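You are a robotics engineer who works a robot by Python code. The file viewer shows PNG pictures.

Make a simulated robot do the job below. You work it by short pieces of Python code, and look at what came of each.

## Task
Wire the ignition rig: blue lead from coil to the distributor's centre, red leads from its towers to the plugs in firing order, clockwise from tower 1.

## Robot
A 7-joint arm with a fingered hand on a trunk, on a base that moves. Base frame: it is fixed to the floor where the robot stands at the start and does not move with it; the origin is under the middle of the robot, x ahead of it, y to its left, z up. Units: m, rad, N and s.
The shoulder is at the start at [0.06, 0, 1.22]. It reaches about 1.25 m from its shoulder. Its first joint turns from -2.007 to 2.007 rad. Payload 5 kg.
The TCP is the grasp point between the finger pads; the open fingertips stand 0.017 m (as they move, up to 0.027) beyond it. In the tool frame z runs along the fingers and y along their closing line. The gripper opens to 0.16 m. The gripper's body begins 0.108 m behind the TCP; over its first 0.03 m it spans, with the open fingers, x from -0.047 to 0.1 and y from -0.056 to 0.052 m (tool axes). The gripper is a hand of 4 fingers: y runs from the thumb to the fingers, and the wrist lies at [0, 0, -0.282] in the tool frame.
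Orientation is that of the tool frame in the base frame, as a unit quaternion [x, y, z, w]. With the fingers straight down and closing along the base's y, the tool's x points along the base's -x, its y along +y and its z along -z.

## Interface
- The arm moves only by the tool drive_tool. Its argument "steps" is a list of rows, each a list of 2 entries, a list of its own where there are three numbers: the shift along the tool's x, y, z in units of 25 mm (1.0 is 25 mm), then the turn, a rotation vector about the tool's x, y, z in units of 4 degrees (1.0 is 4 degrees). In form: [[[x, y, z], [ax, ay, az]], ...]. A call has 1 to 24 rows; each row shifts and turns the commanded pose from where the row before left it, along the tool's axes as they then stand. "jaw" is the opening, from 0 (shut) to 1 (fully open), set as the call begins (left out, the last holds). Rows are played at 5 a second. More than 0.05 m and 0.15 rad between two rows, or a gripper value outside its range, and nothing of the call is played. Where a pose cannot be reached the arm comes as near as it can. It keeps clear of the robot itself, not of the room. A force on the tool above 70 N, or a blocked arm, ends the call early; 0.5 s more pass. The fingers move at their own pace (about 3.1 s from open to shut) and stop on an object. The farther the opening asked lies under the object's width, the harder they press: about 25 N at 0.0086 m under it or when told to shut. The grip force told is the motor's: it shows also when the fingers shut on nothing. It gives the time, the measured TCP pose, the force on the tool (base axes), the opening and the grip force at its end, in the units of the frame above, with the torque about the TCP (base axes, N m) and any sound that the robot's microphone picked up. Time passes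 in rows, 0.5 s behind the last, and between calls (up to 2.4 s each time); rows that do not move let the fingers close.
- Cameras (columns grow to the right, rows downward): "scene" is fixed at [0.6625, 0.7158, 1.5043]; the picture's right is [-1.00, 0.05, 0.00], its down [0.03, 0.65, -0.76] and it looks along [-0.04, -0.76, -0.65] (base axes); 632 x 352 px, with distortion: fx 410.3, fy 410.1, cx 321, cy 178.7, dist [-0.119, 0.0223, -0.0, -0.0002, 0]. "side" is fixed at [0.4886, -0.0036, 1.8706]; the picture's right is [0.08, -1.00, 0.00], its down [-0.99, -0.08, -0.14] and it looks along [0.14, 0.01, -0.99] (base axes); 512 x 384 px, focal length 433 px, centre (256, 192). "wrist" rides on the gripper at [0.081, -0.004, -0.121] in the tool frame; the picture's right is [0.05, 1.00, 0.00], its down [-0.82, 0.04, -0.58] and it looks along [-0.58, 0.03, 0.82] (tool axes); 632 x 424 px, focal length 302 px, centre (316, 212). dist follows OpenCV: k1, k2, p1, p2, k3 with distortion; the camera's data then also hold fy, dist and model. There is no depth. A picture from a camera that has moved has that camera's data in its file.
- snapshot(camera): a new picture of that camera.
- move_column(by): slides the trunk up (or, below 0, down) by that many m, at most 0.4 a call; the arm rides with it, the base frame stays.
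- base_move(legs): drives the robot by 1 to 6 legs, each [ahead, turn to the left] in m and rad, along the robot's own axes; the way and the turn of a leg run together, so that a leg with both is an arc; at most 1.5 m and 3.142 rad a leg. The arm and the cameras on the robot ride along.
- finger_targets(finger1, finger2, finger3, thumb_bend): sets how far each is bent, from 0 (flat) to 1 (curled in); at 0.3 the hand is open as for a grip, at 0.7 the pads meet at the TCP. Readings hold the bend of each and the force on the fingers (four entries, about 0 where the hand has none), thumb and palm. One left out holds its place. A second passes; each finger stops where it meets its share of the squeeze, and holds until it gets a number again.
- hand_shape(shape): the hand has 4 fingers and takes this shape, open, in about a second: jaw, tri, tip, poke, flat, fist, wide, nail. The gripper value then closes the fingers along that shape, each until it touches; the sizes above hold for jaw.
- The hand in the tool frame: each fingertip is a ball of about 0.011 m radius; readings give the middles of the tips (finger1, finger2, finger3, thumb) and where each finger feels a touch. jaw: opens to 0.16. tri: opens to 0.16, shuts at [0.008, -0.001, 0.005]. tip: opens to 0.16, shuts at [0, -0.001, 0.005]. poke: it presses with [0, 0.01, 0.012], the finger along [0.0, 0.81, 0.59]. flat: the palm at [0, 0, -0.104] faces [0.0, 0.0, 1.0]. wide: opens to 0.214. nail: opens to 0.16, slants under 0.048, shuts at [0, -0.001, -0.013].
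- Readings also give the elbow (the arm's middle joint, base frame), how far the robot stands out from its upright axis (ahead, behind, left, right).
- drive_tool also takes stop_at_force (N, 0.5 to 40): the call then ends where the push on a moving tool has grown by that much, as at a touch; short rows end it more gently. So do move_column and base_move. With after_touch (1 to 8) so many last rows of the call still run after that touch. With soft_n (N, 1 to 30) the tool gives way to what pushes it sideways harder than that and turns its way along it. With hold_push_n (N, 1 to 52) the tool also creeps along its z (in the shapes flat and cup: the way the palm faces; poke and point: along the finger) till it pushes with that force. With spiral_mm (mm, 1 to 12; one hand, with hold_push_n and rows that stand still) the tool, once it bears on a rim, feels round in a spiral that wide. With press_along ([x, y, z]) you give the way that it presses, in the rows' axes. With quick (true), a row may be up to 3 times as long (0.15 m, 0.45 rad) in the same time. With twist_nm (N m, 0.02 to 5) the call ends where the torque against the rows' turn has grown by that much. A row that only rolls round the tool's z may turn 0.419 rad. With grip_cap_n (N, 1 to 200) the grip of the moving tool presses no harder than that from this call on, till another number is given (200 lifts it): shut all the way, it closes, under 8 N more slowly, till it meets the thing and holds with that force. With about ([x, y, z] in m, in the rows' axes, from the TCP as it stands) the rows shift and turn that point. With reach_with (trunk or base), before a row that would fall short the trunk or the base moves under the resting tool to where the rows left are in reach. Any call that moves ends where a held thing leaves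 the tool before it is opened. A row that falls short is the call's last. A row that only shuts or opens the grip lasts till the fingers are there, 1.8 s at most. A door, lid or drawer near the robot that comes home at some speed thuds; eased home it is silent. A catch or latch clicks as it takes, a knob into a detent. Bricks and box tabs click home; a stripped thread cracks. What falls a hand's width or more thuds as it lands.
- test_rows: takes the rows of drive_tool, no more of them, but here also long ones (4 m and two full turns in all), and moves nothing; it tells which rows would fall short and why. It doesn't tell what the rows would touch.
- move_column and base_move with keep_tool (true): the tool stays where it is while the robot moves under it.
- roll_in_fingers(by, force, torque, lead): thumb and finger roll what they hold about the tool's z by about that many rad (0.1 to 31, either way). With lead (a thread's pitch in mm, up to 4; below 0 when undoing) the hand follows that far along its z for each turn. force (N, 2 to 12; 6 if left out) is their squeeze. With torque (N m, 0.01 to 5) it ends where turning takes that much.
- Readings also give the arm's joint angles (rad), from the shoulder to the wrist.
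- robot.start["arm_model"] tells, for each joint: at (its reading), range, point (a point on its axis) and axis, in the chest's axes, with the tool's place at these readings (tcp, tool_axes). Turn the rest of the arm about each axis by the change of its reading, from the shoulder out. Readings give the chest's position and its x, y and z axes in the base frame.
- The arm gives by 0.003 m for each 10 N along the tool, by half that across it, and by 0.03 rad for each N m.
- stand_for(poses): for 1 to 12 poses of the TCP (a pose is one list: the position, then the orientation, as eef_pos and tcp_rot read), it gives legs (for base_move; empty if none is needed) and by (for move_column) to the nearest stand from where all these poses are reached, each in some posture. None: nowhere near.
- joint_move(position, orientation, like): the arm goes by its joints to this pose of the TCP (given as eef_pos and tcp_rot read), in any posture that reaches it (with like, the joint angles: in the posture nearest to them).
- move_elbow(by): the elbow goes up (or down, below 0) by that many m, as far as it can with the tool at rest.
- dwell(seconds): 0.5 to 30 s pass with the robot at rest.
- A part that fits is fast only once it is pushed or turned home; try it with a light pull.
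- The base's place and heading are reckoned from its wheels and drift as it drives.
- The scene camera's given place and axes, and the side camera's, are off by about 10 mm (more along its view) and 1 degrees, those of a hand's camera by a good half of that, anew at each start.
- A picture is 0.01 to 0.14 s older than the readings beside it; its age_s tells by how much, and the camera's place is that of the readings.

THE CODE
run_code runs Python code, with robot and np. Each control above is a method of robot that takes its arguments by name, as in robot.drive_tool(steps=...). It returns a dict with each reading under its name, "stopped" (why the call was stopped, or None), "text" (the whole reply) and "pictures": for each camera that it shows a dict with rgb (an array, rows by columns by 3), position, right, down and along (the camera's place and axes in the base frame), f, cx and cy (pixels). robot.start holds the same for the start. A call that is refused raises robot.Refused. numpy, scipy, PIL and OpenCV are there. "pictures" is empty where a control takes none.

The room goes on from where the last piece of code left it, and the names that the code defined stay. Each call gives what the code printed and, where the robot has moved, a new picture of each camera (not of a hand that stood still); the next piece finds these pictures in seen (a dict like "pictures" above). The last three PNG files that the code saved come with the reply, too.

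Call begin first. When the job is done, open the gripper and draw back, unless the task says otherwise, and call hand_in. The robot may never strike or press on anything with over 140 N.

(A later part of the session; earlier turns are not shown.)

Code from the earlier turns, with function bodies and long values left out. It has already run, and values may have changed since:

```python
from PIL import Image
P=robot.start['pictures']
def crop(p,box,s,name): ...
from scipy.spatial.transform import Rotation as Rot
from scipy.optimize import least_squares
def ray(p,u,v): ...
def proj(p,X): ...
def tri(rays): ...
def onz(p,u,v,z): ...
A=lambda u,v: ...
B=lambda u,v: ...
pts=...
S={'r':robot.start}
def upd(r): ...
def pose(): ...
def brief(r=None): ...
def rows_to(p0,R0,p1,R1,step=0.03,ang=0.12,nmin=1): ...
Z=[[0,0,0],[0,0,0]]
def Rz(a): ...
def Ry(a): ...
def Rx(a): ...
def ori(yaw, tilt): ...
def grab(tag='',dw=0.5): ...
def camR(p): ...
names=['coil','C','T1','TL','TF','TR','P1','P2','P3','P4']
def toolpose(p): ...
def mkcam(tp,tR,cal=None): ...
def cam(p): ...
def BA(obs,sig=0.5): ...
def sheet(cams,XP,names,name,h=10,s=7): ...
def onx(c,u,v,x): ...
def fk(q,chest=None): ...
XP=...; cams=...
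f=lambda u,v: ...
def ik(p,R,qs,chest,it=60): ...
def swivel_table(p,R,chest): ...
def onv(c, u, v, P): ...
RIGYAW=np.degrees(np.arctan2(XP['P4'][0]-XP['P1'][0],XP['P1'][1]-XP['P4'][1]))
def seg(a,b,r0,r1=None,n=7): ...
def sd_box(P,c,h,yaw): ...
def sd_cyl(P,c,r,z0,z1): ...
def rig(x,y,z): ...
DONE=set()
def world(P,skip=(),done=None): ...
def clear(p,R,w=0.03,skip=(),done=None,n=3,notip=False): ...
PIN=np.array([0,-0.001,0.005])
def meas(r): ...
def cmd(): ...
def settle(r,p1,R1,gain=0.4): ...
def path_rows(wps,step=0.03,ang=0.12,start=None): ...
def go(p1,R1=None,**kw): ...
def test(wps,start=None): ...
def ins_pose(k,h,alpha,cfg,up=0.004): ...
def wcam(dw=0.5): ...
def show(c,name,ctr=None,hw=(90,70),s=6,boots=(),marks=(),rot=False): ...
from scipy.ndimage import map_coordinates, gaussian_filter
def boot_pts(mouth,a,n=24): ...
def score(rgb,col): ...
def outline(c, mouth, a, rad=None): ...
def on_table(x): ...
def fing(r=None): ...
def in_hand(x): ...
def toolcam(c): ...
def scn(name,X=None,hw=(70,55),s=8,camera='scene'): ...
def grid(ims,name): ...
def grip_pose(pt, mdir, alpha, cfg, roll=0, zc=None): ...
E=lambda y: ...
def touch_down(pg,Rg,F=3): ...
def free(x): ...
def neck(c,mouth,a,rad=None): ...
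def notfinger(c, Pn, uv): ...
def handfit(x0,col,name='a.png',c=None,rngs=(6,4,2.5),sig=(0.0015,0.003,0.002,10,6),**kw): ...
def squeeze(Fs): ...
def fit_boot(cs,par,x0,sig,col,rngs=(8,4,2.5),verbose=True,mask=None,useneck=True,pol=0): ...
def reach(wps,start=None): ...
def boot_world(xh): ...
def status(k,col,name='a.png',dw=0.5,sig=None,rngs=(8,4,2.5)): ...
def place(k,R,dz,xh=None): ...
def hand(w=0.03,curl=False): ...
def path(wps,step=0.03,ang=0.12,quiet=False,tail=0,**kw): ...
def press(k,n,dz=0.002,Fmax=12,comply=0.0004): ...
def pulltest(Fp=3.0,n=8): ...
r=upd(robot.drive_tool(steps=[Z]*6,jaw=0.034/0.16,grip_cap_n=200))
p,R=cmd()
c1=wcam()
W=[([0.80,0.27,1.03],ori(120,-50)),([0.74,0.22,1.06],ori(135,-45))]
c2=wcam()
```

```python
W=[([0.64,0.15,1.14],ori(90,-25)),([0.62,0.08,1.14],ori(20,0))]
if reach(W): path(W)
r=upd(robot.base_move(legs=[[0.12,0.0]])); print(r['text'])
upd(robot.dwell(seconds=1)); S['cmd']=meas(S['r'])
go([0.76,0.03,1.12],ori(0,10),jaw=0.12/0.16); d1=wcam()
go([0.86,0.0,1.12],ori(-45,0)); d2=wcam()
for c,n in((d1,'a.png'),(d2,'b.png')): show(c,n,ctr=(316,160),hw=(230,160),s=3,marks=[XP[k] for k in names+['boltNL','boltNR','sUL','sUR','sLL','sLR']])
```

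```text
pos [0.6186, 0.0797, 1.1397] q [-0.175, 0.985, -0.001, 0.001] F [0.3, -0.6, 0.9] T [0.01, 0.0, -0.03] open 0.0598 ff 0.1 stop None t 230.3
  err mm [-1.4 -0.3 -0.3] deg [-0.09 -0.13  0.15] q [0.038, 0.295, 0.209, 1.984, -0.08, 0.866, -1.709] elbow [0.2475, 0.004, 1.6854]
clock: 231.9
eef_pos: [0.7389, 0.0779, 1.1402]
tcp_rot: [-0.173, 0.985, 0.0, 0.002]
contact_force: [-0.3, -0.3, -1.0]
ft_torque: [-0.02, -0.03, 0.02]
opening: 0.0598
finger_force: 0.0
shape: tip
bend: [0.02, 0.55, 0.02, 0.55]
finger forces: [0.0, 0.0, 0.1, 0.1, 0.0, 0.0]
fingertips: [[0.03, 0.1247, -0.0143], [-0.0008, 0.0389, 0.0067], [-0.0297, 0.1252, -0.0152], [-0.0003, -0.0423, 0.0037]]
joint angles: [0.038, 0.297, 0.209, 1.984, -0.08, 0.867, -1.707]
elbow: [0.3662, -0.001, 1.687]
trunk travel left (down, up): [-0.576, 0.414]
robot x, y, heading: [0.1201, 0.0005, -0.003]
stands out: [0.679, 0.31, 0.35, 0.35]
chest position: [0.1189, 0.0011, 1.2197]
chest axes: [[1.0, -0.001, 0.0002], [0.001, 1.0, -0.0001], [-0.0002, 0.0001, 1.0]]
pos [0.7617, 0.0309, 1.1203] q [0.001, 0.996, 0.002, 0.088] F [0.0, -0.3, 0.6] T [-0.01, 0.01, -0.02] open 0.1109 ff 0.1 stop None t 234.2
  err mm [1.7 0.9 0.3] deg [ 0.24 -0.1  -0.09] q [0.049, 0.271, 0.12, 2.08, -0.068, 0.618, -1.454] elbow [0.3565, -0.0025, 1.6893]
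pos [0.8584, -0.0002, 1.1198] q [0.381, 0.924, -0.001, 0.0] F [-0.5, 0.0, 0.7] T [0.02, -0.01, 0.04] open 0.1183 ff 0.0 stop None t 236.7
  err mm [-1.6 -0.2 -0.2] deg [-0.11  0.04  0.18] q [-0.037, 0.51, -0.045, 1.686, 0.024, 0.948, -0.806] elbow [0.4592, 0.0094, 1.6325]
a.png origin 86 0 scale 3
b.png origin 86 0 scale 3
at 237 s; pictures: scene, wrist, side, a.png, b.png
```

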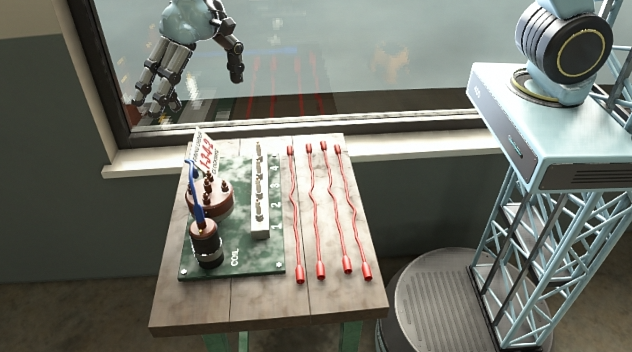

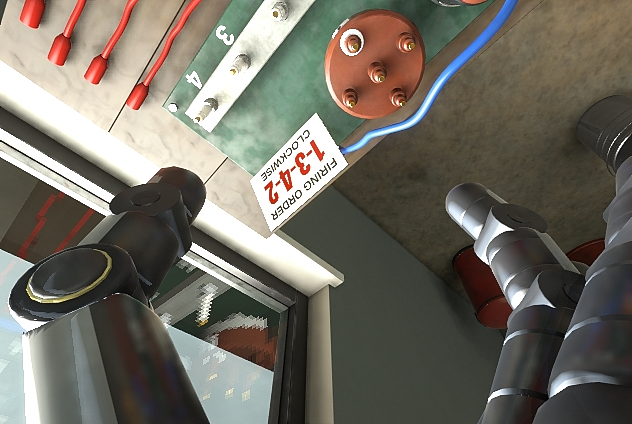

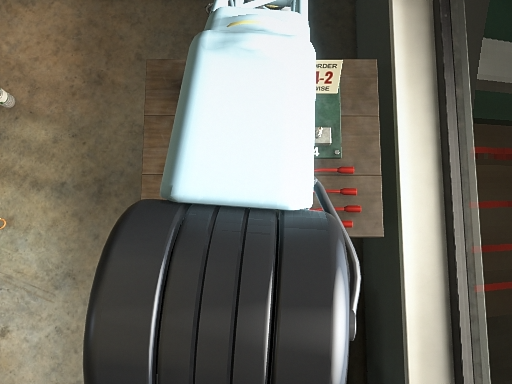

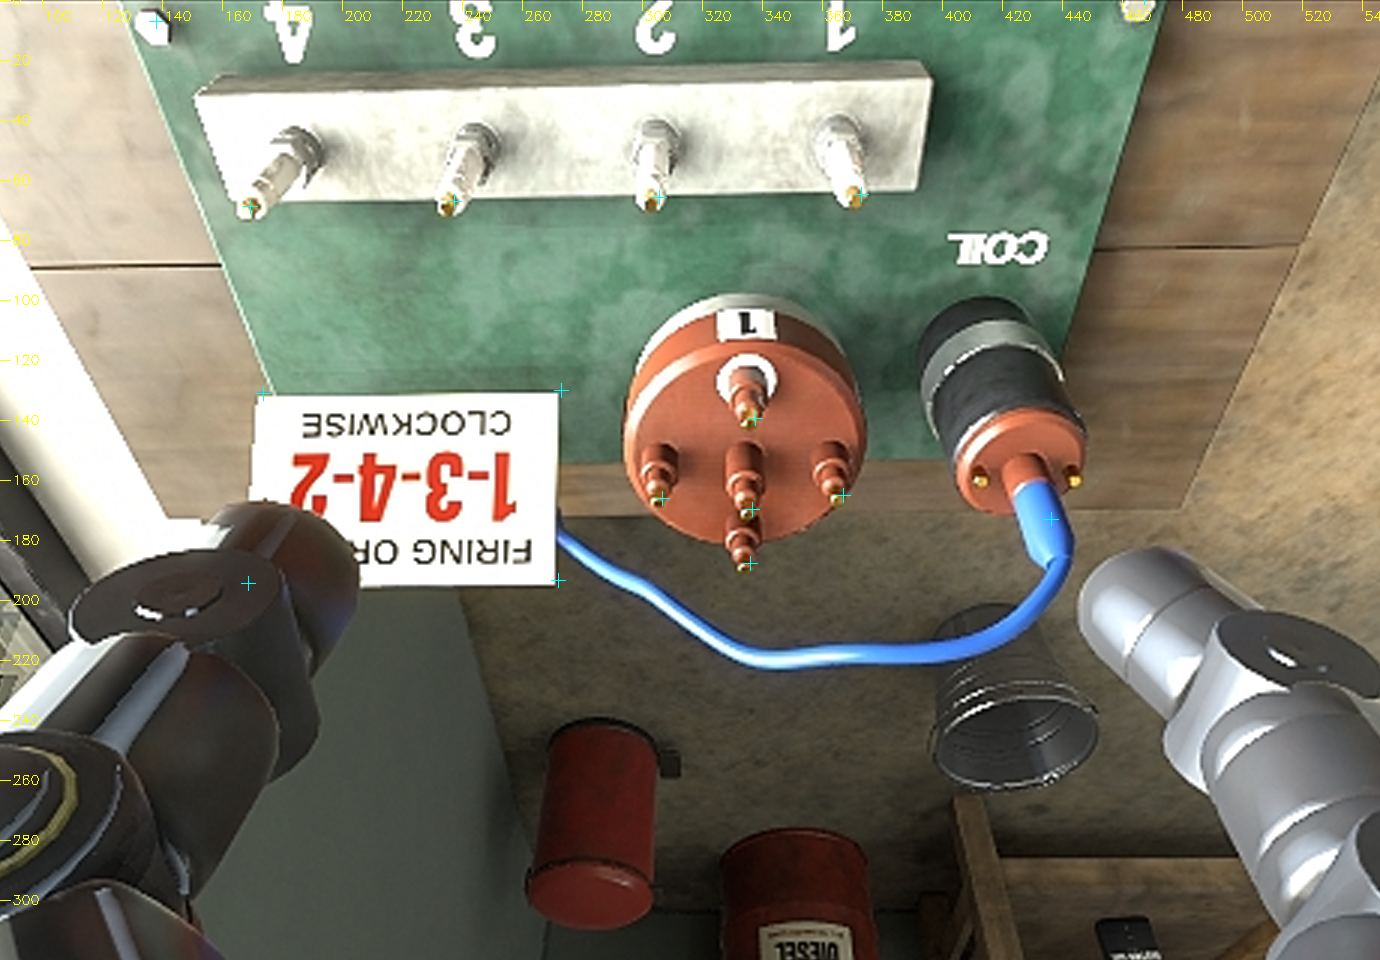

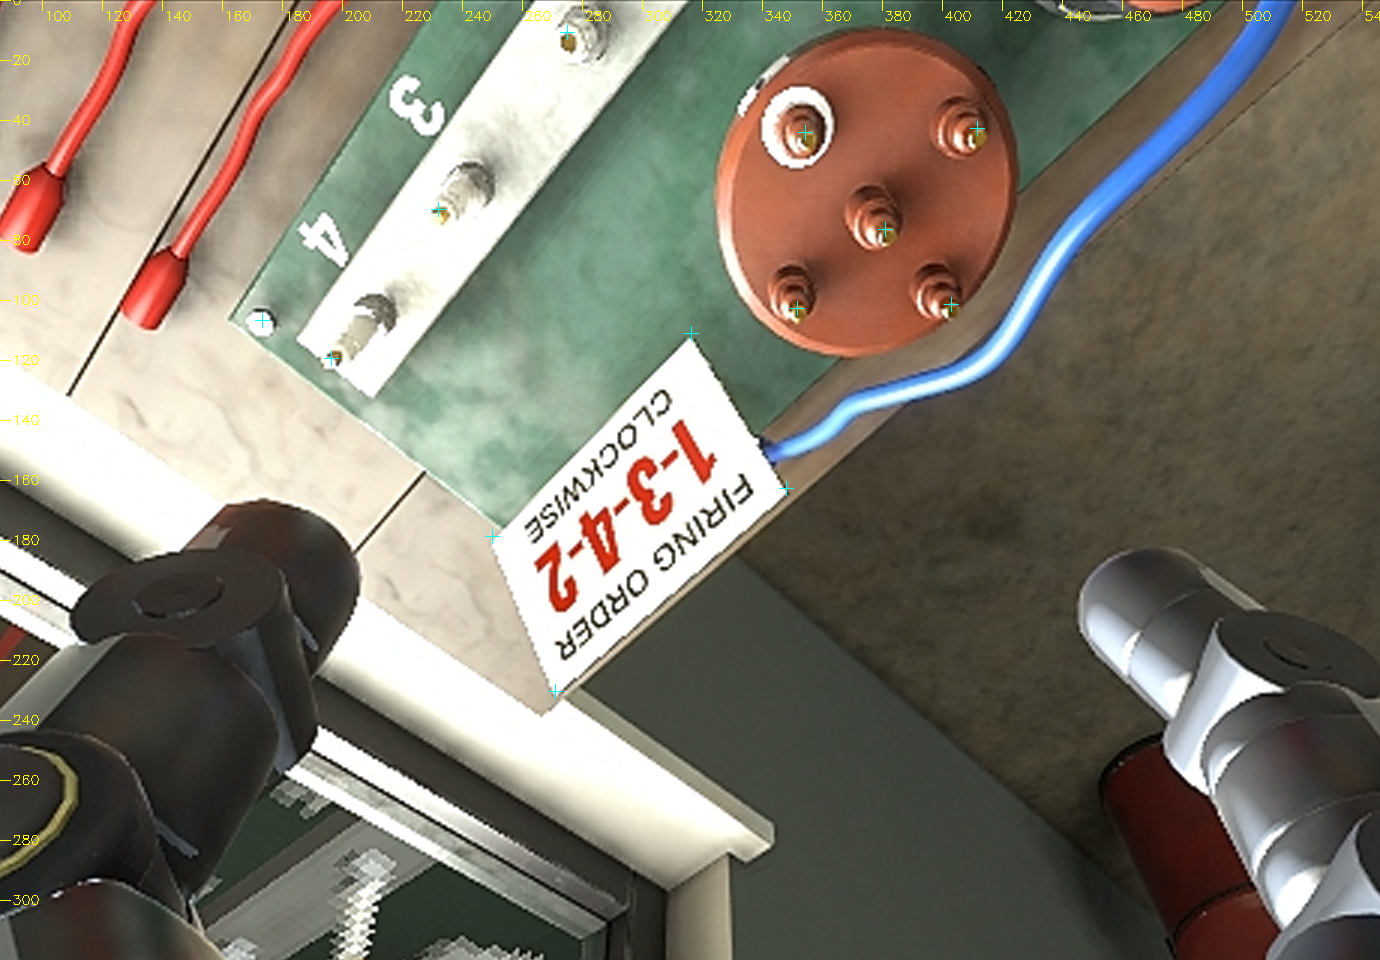

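```python
U=lambda u,v:(86+u/3,v/3)
o1=dict(P4=(248,209),P3=(447,207),P2=(651,203),P1=(856,200),T1=(749,423),TR=(657,502),C=(747,514),TL=(837,499),TF=(743,567),sLL=(559,392),sUL=(556,584))
o2=dict(P2=(568,42),P3=(440,215),P4=(331,362),T1=(808,140),TL=(979,137),C=(887,237),TR=(799,314),TF=(953,310),sLL=(692,337),sUL=(787,492),sUR=(556,695),boltNR=(261,322))
# regular spacing of plugs and towers
Pm=np.mean([XP['P%d'%i] for i in(1,2,3,4)],0)
for i in range(4): XP['P%d'%(i+1)]=Pm+Rz(RIGYAW)@np.array([0,(1.5-i)*0.0698,0])
for k,d in dict(T1=(-1,0),TL=(0,1),TF=(1,0),TR=(0,-1)).items(): XP[k]=np.r_[(XP['C']+Rz(RIGYAW)@np.array([d[0]*.036,d[1]*.036,0]))[:2],0.930]
def regs(x,X): return XP['C']+Rz(x[2])@(X-XP['C'])+[x[0],x[1],0]
s=least_squares(lambda x:np.concatenate([proj(c,regs(x,XP[k]))-U(*uv) for c,o in((d1,o1),(d2,o2)) for k,uv in o.items()]),[0,0,0.],x_scale=[.001,.001,.1])
print(s.x,np.abs(s.fun).mean(),s.fun.round(1))
XP={k:regs(s.x,v) for k,v in XP.items()}; RIGYAW+=s.x[2]
FIX={}
for nm,j,T in(('side',0,A),('scene',1,B)):
    p0=P[nm]; ks={k:XP[k] for k in names}; ks['tabFL']=XP['tFL']
    ks['tabNL']=XP['tFL']+Rz(RIGYAW)@np.array([-0.46,0,0]); ks['tabFR']=XP['tFL']+Rz(RIGYAW)@np.array([0,-0.6,0]); ks['tabNR']=XP['tFL']+Rz(RIGYAW)@np.array([-0.46,-0.6,0])
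    def mk(x):
        R=Rot.from_rotvec(x[3:]).as_matrix(); c={k:v for k,v in p0.items() if k!='rgb'}
        c.update(position=p0['position']+x[:3],right=R@p0['right'],down=R@p0['down'],along=R@p0['along']); return c
    s=least_squares(lambda x:np.r_[x[:3]/0.012,x[3:]/0.02,np.concatenate([proj(mk(x),X)-T(*pts[k][j]) for k,X in ks.items()])/0.6],np.zeros(6),loss='soft_l1')
    print(nm,s.x,(s.fun[6:]*0.6).round(1)); FIX[nm]=mk(s.x)
def fcam(nm):
    c=dict(FIX[nm]); c['rgb']=robot.snapshot(camera=nm)['pictures'][nm]['rgb']; return c
def curve_tri(ca,pa,cb,pb):
    pb=np.array(pb,float); out=[]
    for uv in pa:
        o,d=ray(ca,*uv); t=np.arange(0.03,1.3,0.0005); X=o+t[:,None]*d; X=X[(X[:,2]>0.78)&(X[:,2]<1.2)]; q=proj(cb,X)
        A_=pb[:-1];D=pb[1:]-A_; w=np.clip(((q[:,None]-A_)*D).sum(2)/(D*D).sum(1),0,1); e=np.linalg.norm(q[:,None]-A_-w[...,None]*D,axis=2).min(1)
        j=e.argmin(); out.append(np.r_[X[j],e[j]])
    return np.array(out)
b1=[U(*q) for q in [(560,535),(600,568),(640,590),(690,625),(750,657),(820,656),(900,655),(980,643),(1030,608),(1057,565)]]
b2=[U(*q) for q in [(770,455),(810,440),(850,405),(900,392),(960,378),(1000,350),(1040,280),(1090,215),(1160,140),(1230,65),(1270,0)]]
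cv_=curve_tri(d2,b2,d1,b1); print(cv_)
sc=fcam('scene'); show(sc,'a.png',ctr=(205,190),hw=(60,60),s=9,marks=list(cv_[:,:3])+[XP[k] for k in names])
```

```text
[ 0.0018 -0.0013 -0.17  ] 0.4876076403001956 [ 1.1  0.4  1.4 -0.2  0.9 -0.1  0.8 -0.4  0.4 -0.   0.6 -0.3  0.6 -0.4  0.3  0.   1.1 -0.   0.1  0.3 -0.2 -0.3 -0.   0.4 -0.1  0.6  0.9 -0.6 -0.9
  0.7 -1.3  0.5 -0.5  0.  -0.8  0.  -1.1  0.5 -0.3  0.4 -0.3  0.4 -0.3 -0.1  0.8  0.7]
side [ 0.0006  0.0053 -0.0017 -0.0011 -0.0029 -0.0151] [ 0.1 -0.5  0.2 -0.2 -0.2 -0.4  0.9 -0.2  0.1  0.1 -0.1  0.3 -0.6  0.6 -0.5  0.6 -0.3  0.  -0.5  0.1  0.4 -0.5  0.2  0.4 -0.1  0.1  0.4 -0.2]
scene [ 0.0121  0.0003 -0.0062 -0.0003  0.0086  0.0021] [ 0.6  1.2 -0.4  0.4 -0.3 -0.3 -1.1  0.1  0.1 -0.1 -0.1 -0.5  0.2 -0.3  0.1 -0.1  0.1  0.2  0.4  0.2 -0.  -0.2  0.   0.   0.3  0.1 -0.2 -0.1]
[[ 0.9308 -0.0314  0.9     0.315 ]
 [ 0.9246 -0.0098  0.9285  0.044 ]
 [ 0.9103  0.0135  0.9608  0.0483]
 [ 0.912   0.0288  0.9729  0.0092]
 [ 0.9183  0.0447  0.9776  0.0318]
 [ 0.9148  0.0576  0.9864  0.0752]
 [ 0.9003  0.0742  0.9983  0.0036]
 [ 0.8923  0.0899  1.0046  0.0088]
 [ 0.8879  0.1089  1.0061  0.0745]
 [ 0.8855  0.1272  1.0037  0.082 ]
 [ 0.883   0.1415  0.9948  0.0148]]
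a.png origin 145 130 scale 9
at 237 s; pictures: a.png
```

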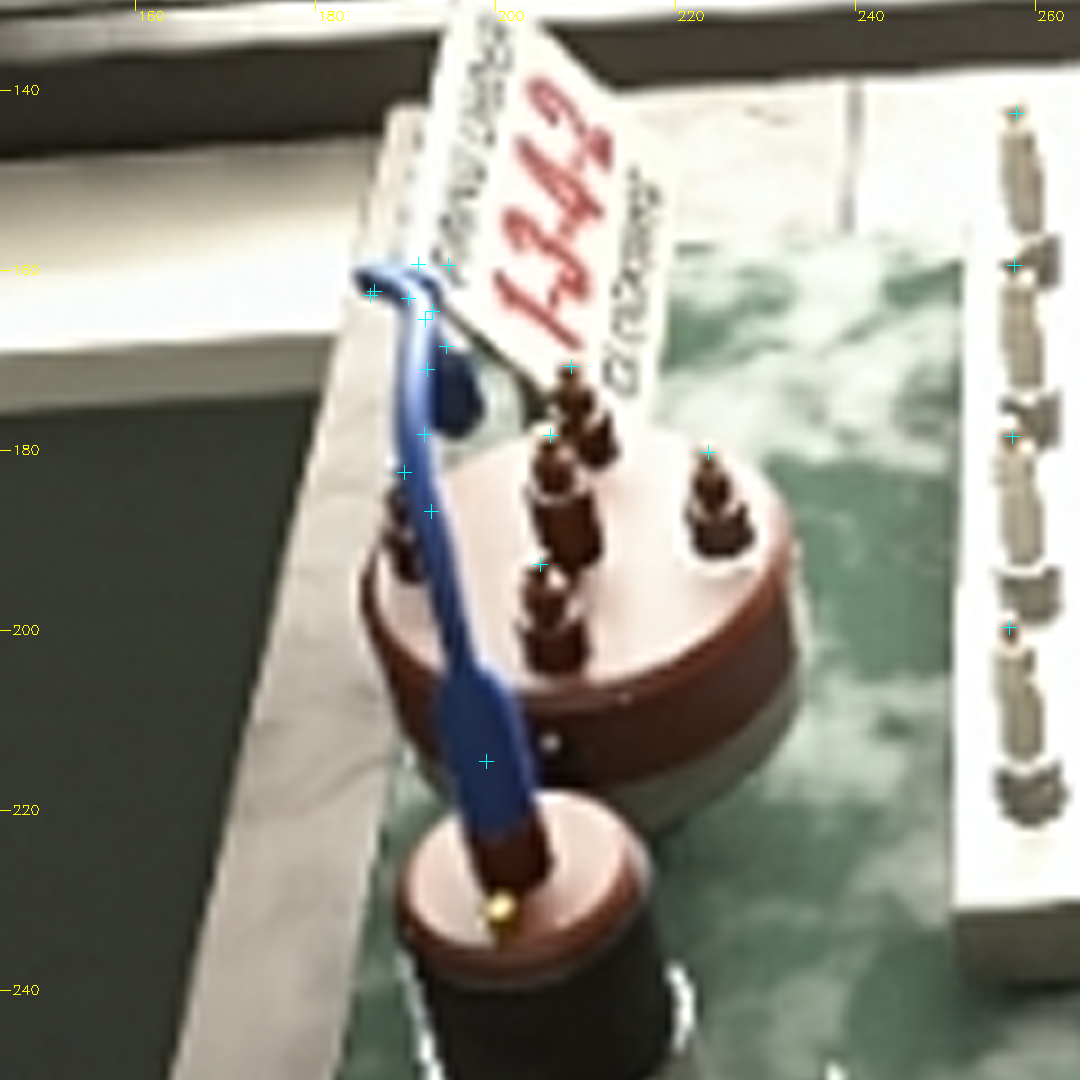

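```python
def resample(X,ds):
    s=np.r_[0,np.cumsum(np.linalg.norm(np.diff(X,axis=0),axis=1))]; t=np.linspace(0,s[-1],int(round(s[-1]/ds))+1)
    return np.c_[[np.interp(t,s,X[:,i]) for i in range(3)]].T
def fit_cable(cs,X,col,rngs=(14,8,5),rad=0.0036,verbose=True):
    X=np.array(X,float); SC=[gaussian_filter(score(c['rgb'],col),0.8) for c in cs]
    for rng in rngs:
        T=np.gradient(X,axis=0); T/=np.linalg.norm(T,axis=1)[:,None]; OB=[]
        for c,sc in zip(cs,SC):
            uv=proj(c,X); tt=proj(c,X+T*1e-4)-uv; tt/=np.linalg.norm(tt,axis=1)[:,None]; n=np.c_[-tt[:,1],tt[:,0]]
            w=rad*c['f']/((X-c['position'])@c['along']); t=np.arange(-rng,rng+.01,0.25)
            f=lambda o:map_coordinates(sc,[uv[:,1,None]+(t[None]+o[:,None])*n[:,1,None]-.5,uv[:,0,None]+(t[None]+o[:,None])*n[:,0,None]-.5],order=1,mode='constant')
            g1=f(w-1.2)-f(w+1.2); g2=f(-w+1.2)-f(-w-1.2); g=np.sqrt(np.maximum(g1,0)*np.maximum(g2,0)); j=g.argmax(1)
            OB.append((uv+t[j][:,None]*n,n,g.max(1)>0.12))
        X0_=X.copy()
        def res(x):
            Y=x.reshape(-1,3); D=Y-X0_
            r=[((D*T).sum(1))/0.0005,D.ravel()/0.02,np.diff(D,2,axis=0).ravel()/0.002]
            for c,(e,n,ok) in zip(cs,OB): r.append(((proj(c,Y)-e)*n).sum(1)[ok]/0.5)
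            return np.concatenate(r)
        X=least_squares(res,X.ravel(),loss='soft_l1',x_scale=0.001).x.reshape(-1,3)
    nv=sum(o[2].astype(int) for o in OB)
    if verbose: print(np.c_[X,nv])
    return X
CB=resample(cv_[:8,:3],0.012)
Rg=ori(108,25); pt=np.array([0.917,0.003,0.948])
print(clear(pt-Rg@PIN,Rg,0.028,n=5))
W=[([0.84,-0.02,1.10],ori(30,5)),([0.86,-0.03,1.06],ori(90,15)),(pt+[-0.035,-0.035,0.045],Rg)]
if reach(W+[(pt-Rg@PIN,Rg)]):
    path(W,jaw=0.05/0.16); e1=wcam()
    go(pt+[0.025,-0.015,0.045],Rg); e2=wcam()
    CB=fit_cable([e1,e2,d1,d2],CB,'b')
    for c,n in((e1,'a.png'),(e2,'b.png')): show(c,n,ctr=(326,140),hw=(170,130),s=3,marks=list(CB)+[XP[k] for k in names])
```

```text
[(7.9, 'ftip', 'TR'), (29.2, 'ttip', 'TF'), (29.9, 'finger', 'TR'), (31.2, 'ftip', 'cap'), (31.7, 'ttip', 'sign')]
pos [0.8834, -0.031, 0.9914] q [0.79, -0.574, -0.174, -0.129] F [-0.2, -0.4, -0.1] T [-0.02, 0.03, 0.03] open 0.0501 ff 0.1 stop None t 243.2
  err mm [ 1.4  1.  -1.6] deg [ 0.08 -0.22 -0.05] q [0.894, 1.297, 1.314, 1.529, -0.836, 1.251, -3.014] elbow [0.5168, -0.3498, 1.3421]
pos [0.9422, -0.0116, 0.9927] q [0.79, -0.574, -0.175, -0.127] F [0.6, -0.2, -0.2] T [0.0, -0.01, -0.01] open 0.0501 ff 0.0 stop None t 245.4
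  err mm [ 0.2  0.4 -0.3] deg [-0.03  0.    0.  ] q [0.777, 1.395, 1.384, 1.326, -0.916, 1.365, -3.012] elbow [0.5604, -0.3156, 1.2991]
[[ 0.9325 -0.0299  0.8992  3.    ]
 [ 0.9296 -0.0238  0.9089  2.    ]
 [ 0.9279 -0.016   0.9176  4.    ]
 [ 0.9255 -0.0074  0.9255  4.    ]
 [ 0.9228 -0.0007  0.9349  4.    ]
 [ 0.9186  0.0056  0.9439  4.    ]
 [ 0.9147  0.0132  0.9514  3.    ]
 [ 0.9135  0.0206  0.9584  3.    ]
 [ 0.9141  0.0276  0.9663  3.    ]
 [ 0.9146  0.0358  0.9737  3.    ]
 [ 0.9149  0.0448  0.98    3.    ]
 [ 0.9139  0.0535  0.9862  3.    ]
 [ 0.9094  0.0617  0.9925  4.    ]
 [ 0.9028  0.0701  0.9974  4.    ]
 [ 0.8966  0.0794  1.0014  4.    ]
 [ 0.8919  0.0899  1.0042  4.    ]]
a.png origin 156 10 scale 3
b.png origin 156 10 scale 3
at 246 s; pictures: scene, wrist, side, a.png, b.png
```

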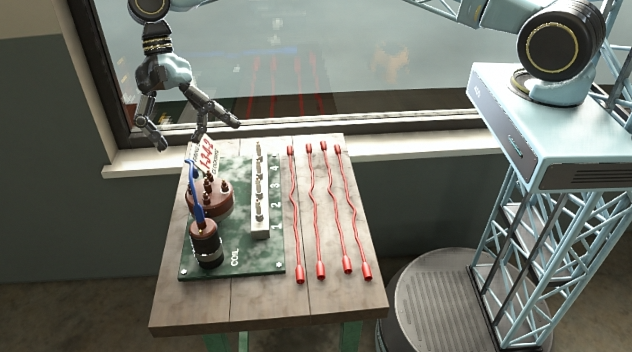

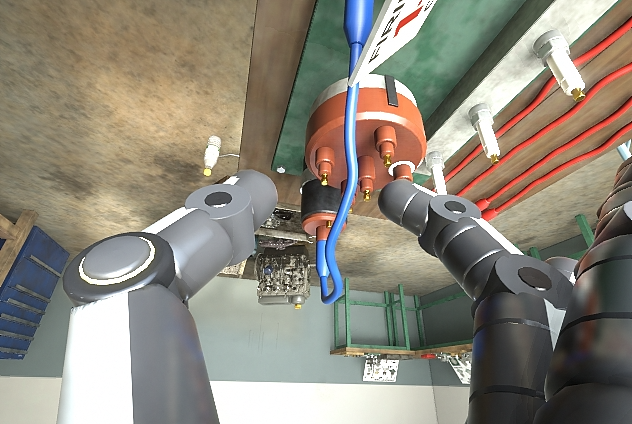

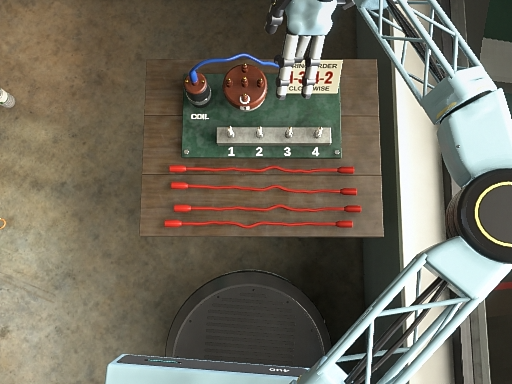

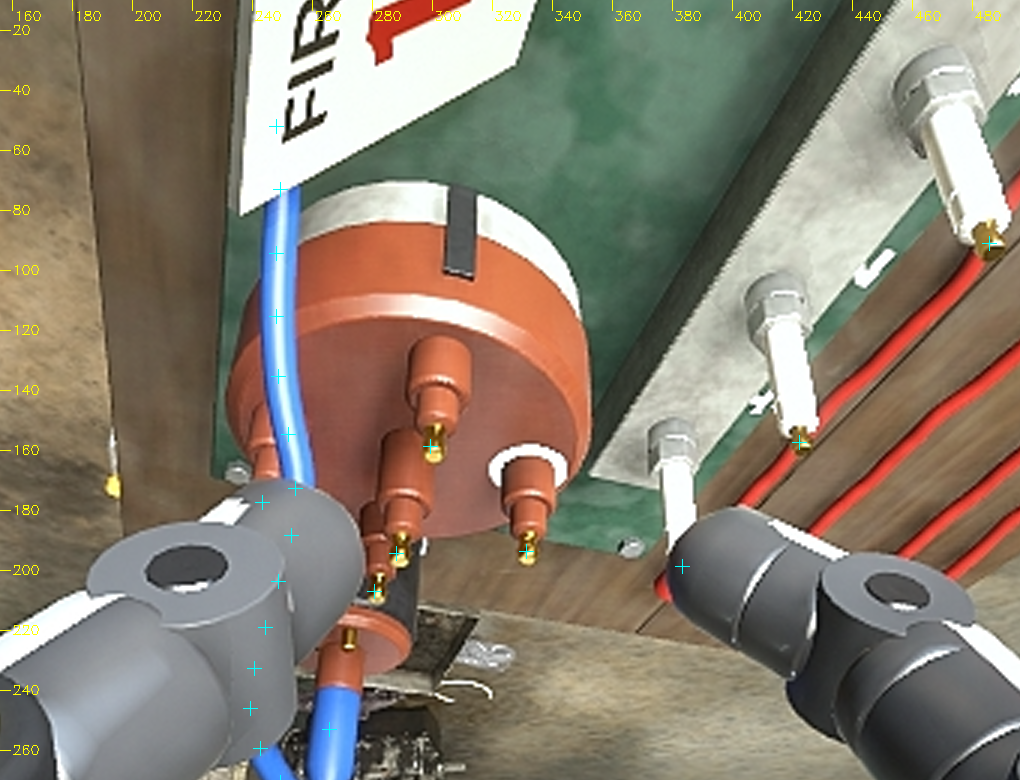

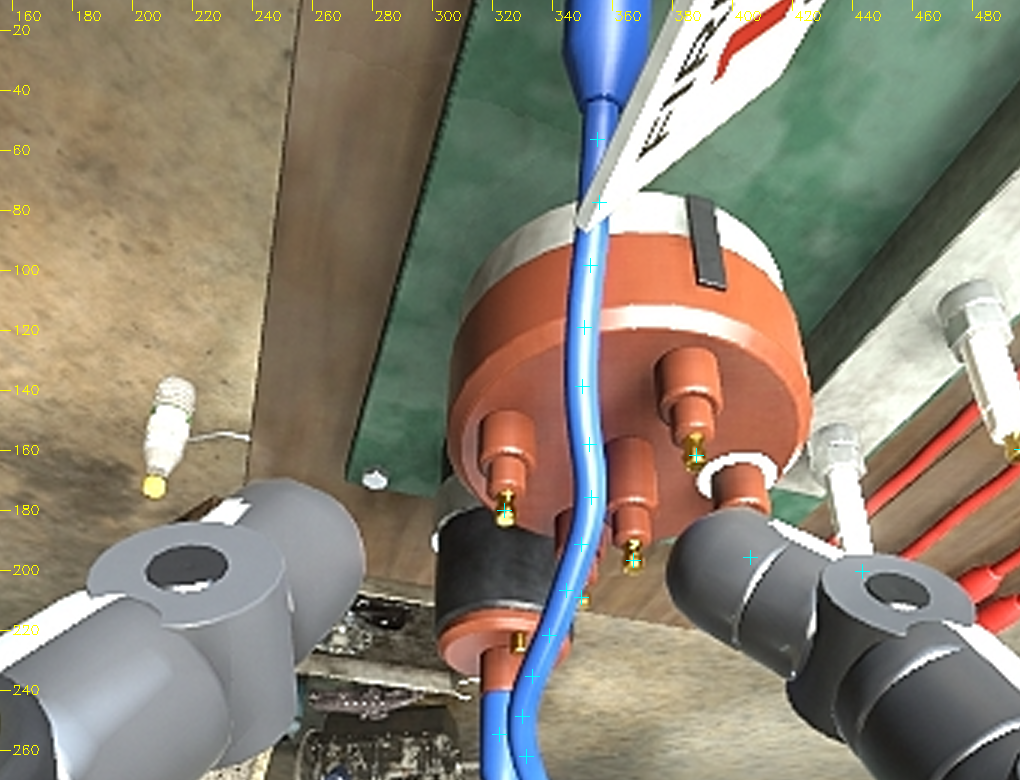

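```python
print('glass corner',tri([ray(cams[5],612/2,583/2),ray(d2,280,314),ray(sc,131,123),ray(c1,486/2,237/2)]))
print('sill',tri([ray(cams[5],722/2,520/2),ray(d2,343,275),ray(sc,101,168)]))
print('wall corner',tri([ray(cams[5],695/2,543/2),ray(d2,328,286),ray(c1,424/2,293/2)]))
sd=fcam('side')
for u,v in((399,20),(404,370),(437,20),(447,370),(470,20),(483,330)): print((u,v),onz(sd,u,v,0.80))
print(S['r']['text'])
```

```text
glass corner (array([ 1.3244, -0.5835,  0.6613]), [np.float64(0.01938465958576947), np.float64(0.005062591489449362), np.float64(0.01882119045800032), np.float64(0.005925850461970212)])
sill (array([ 1.3472, -0.3463,  0.6372]), [np.float64(0.015124648790681797), np.float64(0.007831717063801483), np.float64(0.02251013669278231)])
wall corner (array([ 1.3537, -0.4117,  0.6277]), [np.float64(0.0021035512159700777), np.float64(0.0019743278704631457), np.float64(0.00032110976423258003)])
(399, 20) [ 1.1287 -0.3377  0.8   ]
(404, 370) [ 0.2449 -0.3644  0.8   ]
(437, 20) [ 1.1352 -0.4381  0.8   ]
(447, 370) [ 0.2514 -0.4655  0.8   ]
(470, 20) [ 1.1409 -0.5254  0.8   ]
(483, 330) [ 0.348  -0.5511  0.8   ]
clock: 245.9
eef_pos: [0.9423, -0.0117, 0.9928]
tcp_rot: [0.79, -0.574, -0.175, -0.127]
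contact_force: [-1.1, -0.9, -0.3]
mean force: [0.35, -0.57, 0.08]
ft_torque: [0.02, -0.01, 0.0]
opening: 0.0501
finger_force: 0.0
shape: tip
bend: [0.01, 0.58, 0.03, 0.58]
finger forces: [0.1, 0.0, 0.0, 0.1, 0.0, 0.0]
fingertips: [[0.03, 0.1247, -0.0143], [0.0003, 0.035, 0.0057], [-0.0302, 0.1213, -0.0126], [0.0004, -0.0368, 0.0043]]
joint angles: [0.777, 1.395, 1.384, 1.326, -0.916, 1.365, -3.014]
elbow: [0.5604, -0.3156, 1.2991]
trunk travel left (down, up): [-0.576, 0.414]
robot x, y, heading: [0.1198, 0.0005, -0.003]
stands out: [0.92, 0.31, 0.35, 0.405]
chest position: [0.1194, 0.0007, 1.2205]
chest axes: [[1.0, -0.0009, -0.0001], [0.0009, 1.0, 0.0001], [0.0001, -0.0001, 1.0]]
at 246 s; pictures: none, as the robot has not moved
```

```python
Rg=ori(108,22); pt=(CB[5]+CB[6])/2; pg=pt-Rg@np.array([0,-0.001,0.004])
print(pt,clear(pg,Rg,0.022,n=4))
go(pg-Rg[:,2]*0.03,Rg,jaw=0.022/0.16,step=0.01,quiet=True)
r=go(pg,Rg,step=0.003,stop_at_force=2.5); c=wcam(); show(c,'a.png',marks=list(CB)+[XP[k] for k in names])
r=upd(robot.drive_tool(steps=[Z]*12,jaw=0.0,grip_cap_n=3)); fing()
c=wcam(); show(c,'b.png'); fing()
```

```text
[0.9166 0.0094 0.9477] [(5.5, 'ftip', 'TR'), (22.7, 'ttip', 'TF'), (24.5, 'finger', 'TR'), (29.7, 'ftip', 'cap')]
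pos [0.917, 0.0081, 0.9525] q [0.794, -0.578, -0.154, -0.109] F [-0.2, 0.3, 0.0] T [-0.02, -0.02, 0.0] open 0.0223 ff 0.1 stop None t 249.5
  err mm [0.9 0.4 1.1] deg [-0.33  0.19 -0.05] q [0.789, 1.395, 1.339, 1.452, -0.984, 1.271, -2.93] elbow [0.559, -0.3228, 1.3004]
a.png origin 236 130 scale 6
  tips [-0.0002, 0.0125, 0.0071] [0.0006, -0.0143, 0.0049] ff [0.0, 0.0, 0.1, 0.0, 0.0, 0.0] touch None mF [0.07, -0.14, 0.11] open 0.0 grip 2.7
b.png origin 236 130 scale 6
  tips [-0.0002, 0.0125, 0.0071] [0.0006, -0.0143, 0.0049] ff [0.1, 0.0, 0.0, 0.0, 0.1, 0.0] touch None mF [0.21, -0.11, 0.02] open 0.0 grip 2.8
at 254 s; pictures: scene, wrist, side, a.png, b.png
```

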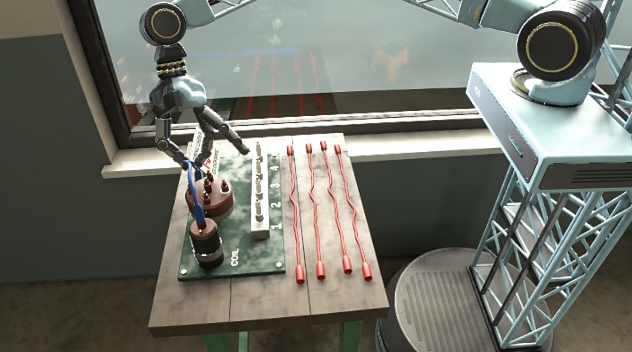

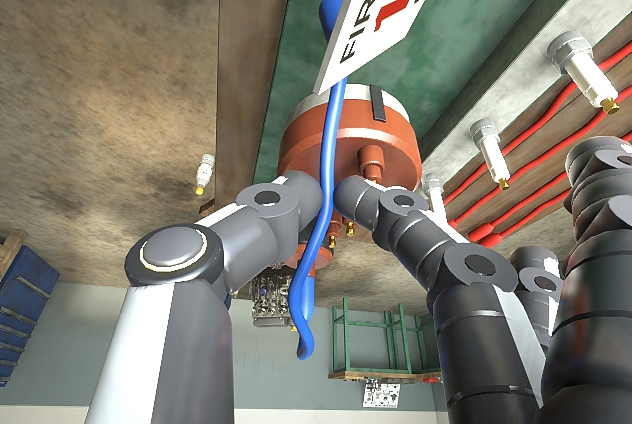

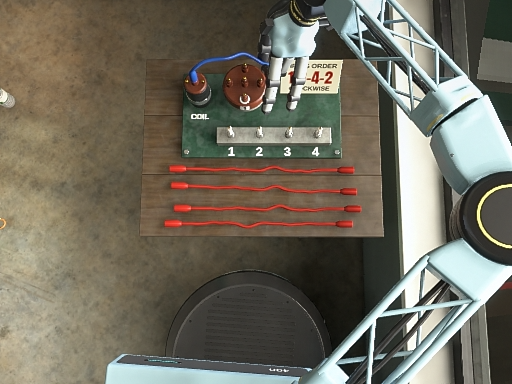

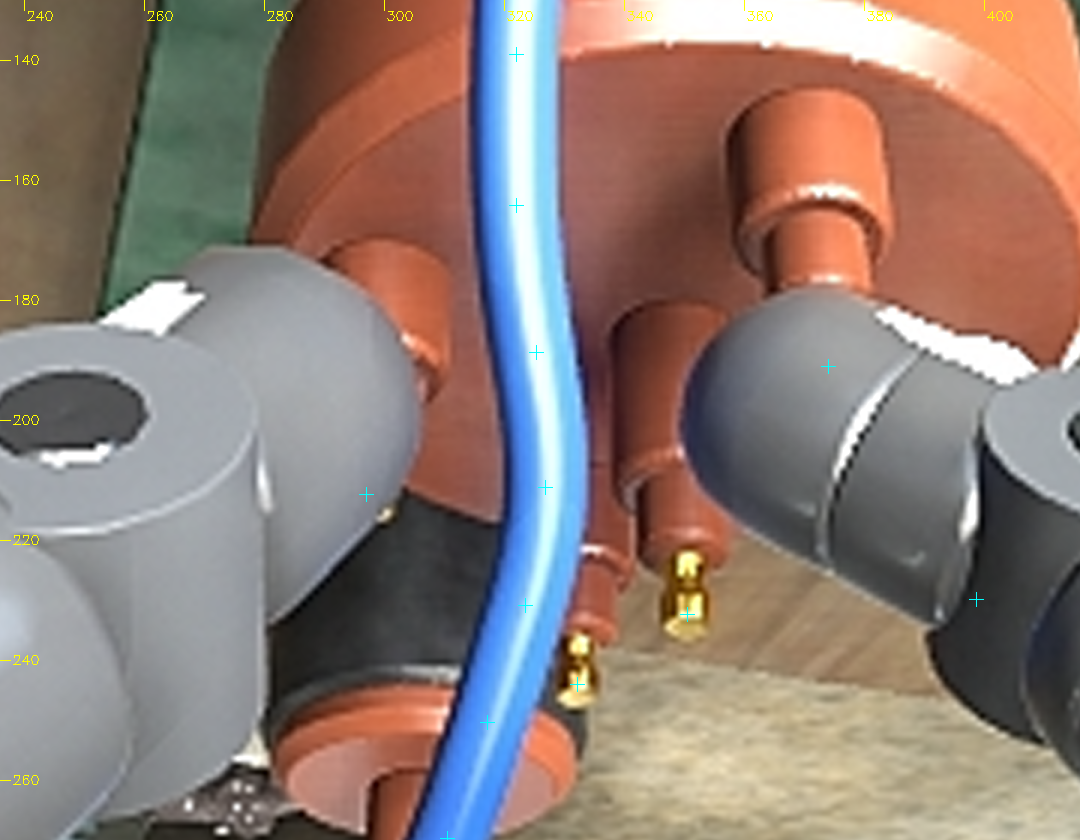

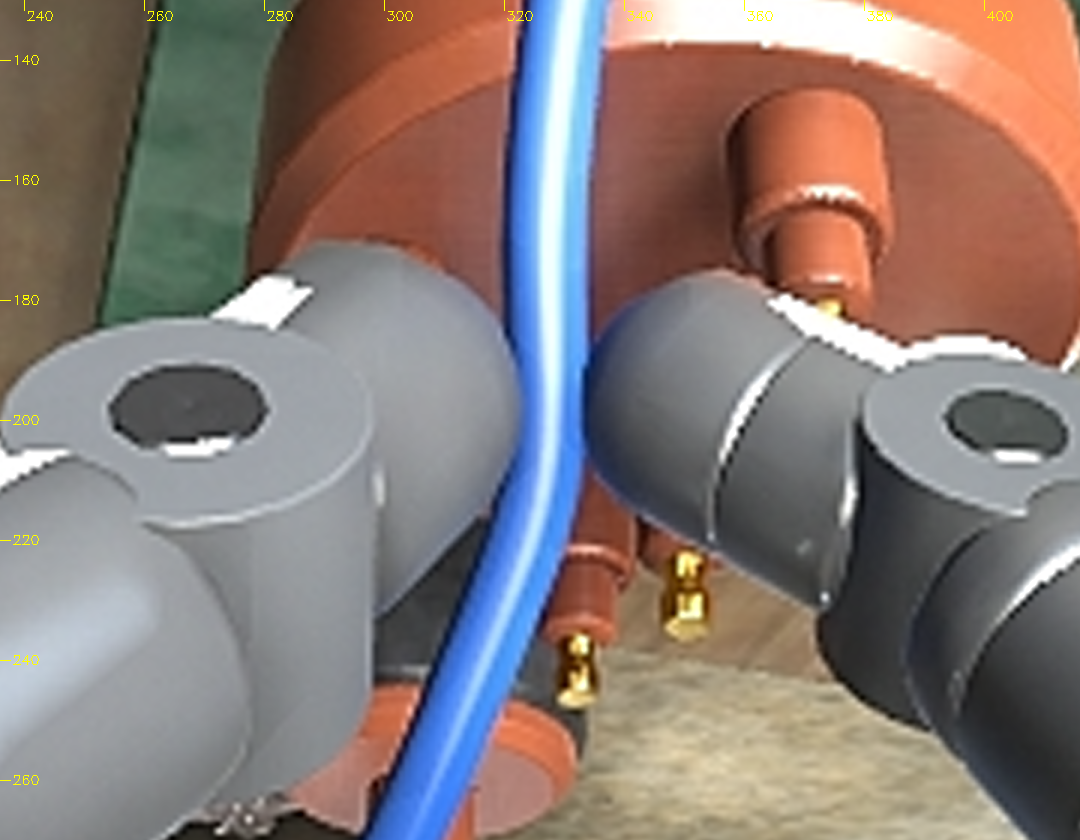

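```python
squeeze((5,8))
p,R=cmd(); r=go(p+[0.0,0.011,0.011],R,step=0.003); fing()
c=wcam(); show(c,'a.png',ctr=(326,140),hw=(150,140),s=4)
```

```text
tips [-0.0004, 0.0124, 0.0085] [-0.0003, -0.0157, 0.0046] ff [0.1, 0.0, 0.1, 0.0, 0.1, 0.0] touch None mF [0.23, 0.08, -0.11] open 0.0 grip 8.1
pos [0.9158, 0.0194, 0.9622] q [0.794, -0.578, -0.154, -0.11] F [1.1, -0.3, -0.3] T [0.0, 0.02, 0.01] open 0.0 ff 7.7 stop None t 260.6
  err mm [-0.7  0.6 -0.6] deg [-0.11  0.05 -0.05] q [0.778, 1.381, 1.346, 1.457, -0.974, 1.272, -2.915] elbow [0.559, -0.3155, 1.3081]
  tips [-0.0004, 0.0124, 0.0085] [-0.0003, -0.0157, 0.0046] ff [0.0, 0.0, 0.0, 0.0, 0.0, 0.1] touch None mF None open 0.0 grip 7.7
a.png origin 176 0 scale 4
at 261 s; pictures: scene, wrist, side, a.png
```

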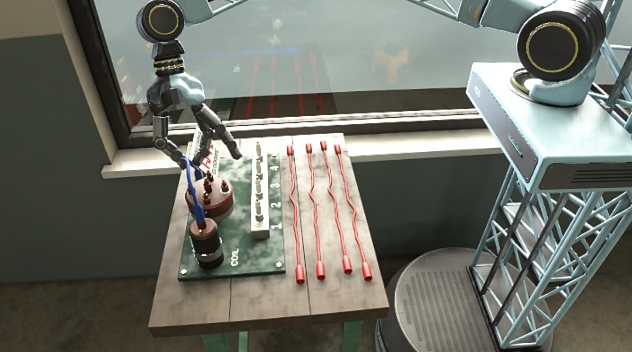

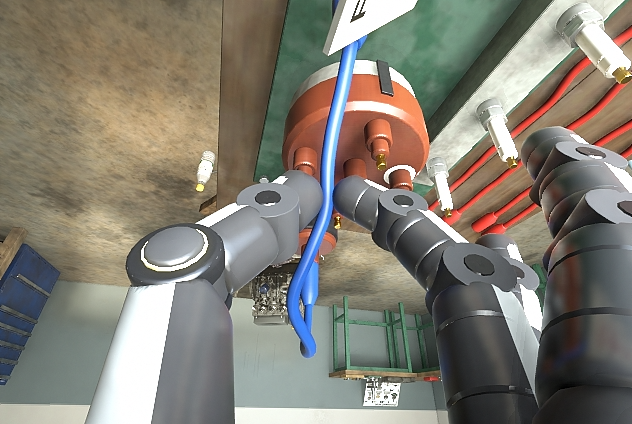

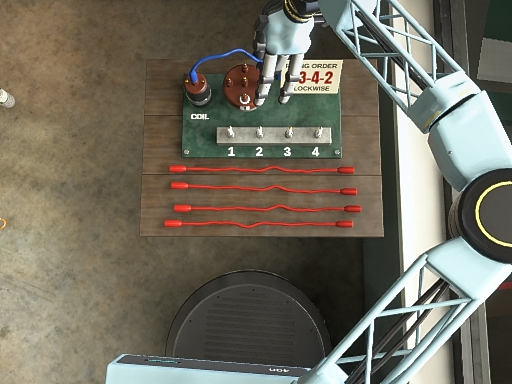

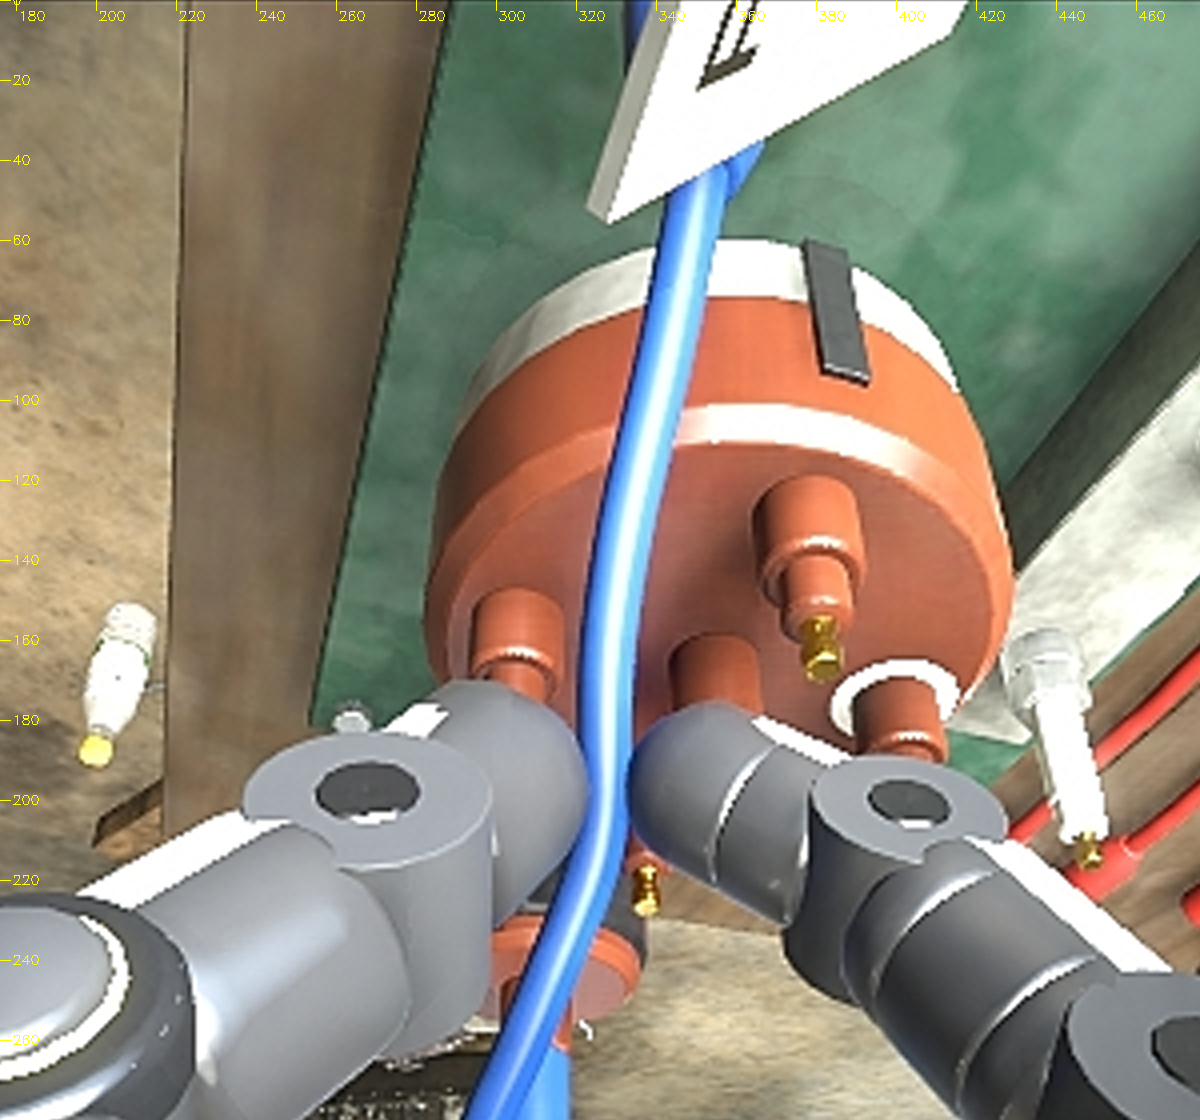

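```python
p,R=cmd()
W=[([0.922,0.050,0.995],R),([0.915,0.062,1.04],ori(104,20))]
if reach(W): r=path(W,step=0.005,stop_at_force=4); fing()
c=wcam(1.5); show(c,'a.png',ctr=(326,140),hw=(150,140),s=4,marks=[XP[k] for k in names])
sc=fcam('scene'); show(sc,'b.png',ctr=(205,170),hw=(60,60),s=9,marks=[XP[k] for k in names])
sd=fcam('side'); show(sd,'c.png',ctr=(245,75),hw=(70,50),s=8,marks=[XP[k] for k in names])
```

```text
pos [0.9148, 0.0608, 1.0413] q [0.776, -0.605, -0.139, -0.107] F [-0.1, -0.8, -0.5] T [-0.02, 0.0, 0.01] open 0.0 ff 7.8 stop None t 266.2
  err mm [-0.2 -1.2  1.3] deg [0.18 0.17 0.14] q [0.747, 1.285, 1.401, 1.491, -0.937, 1.29, -2.763] elbow [0.5599, -0.2955, 1.3558]
  tips [-0.0004, 0.0124, 0.0085] [-0.0003, -0.0157, 0.0046] ff [0.0, 0.0, 0.1, 0.1, 0.0, 0.0] touch None mF None open 0.0 grip 7.8
a.png origin 176 0 scale 4
b.png origin 145 110 scale 9
c.png origin 175 25 scale 8
at 268 s; pictures: scene, wrist, side, a.png, b.png, c.png
```

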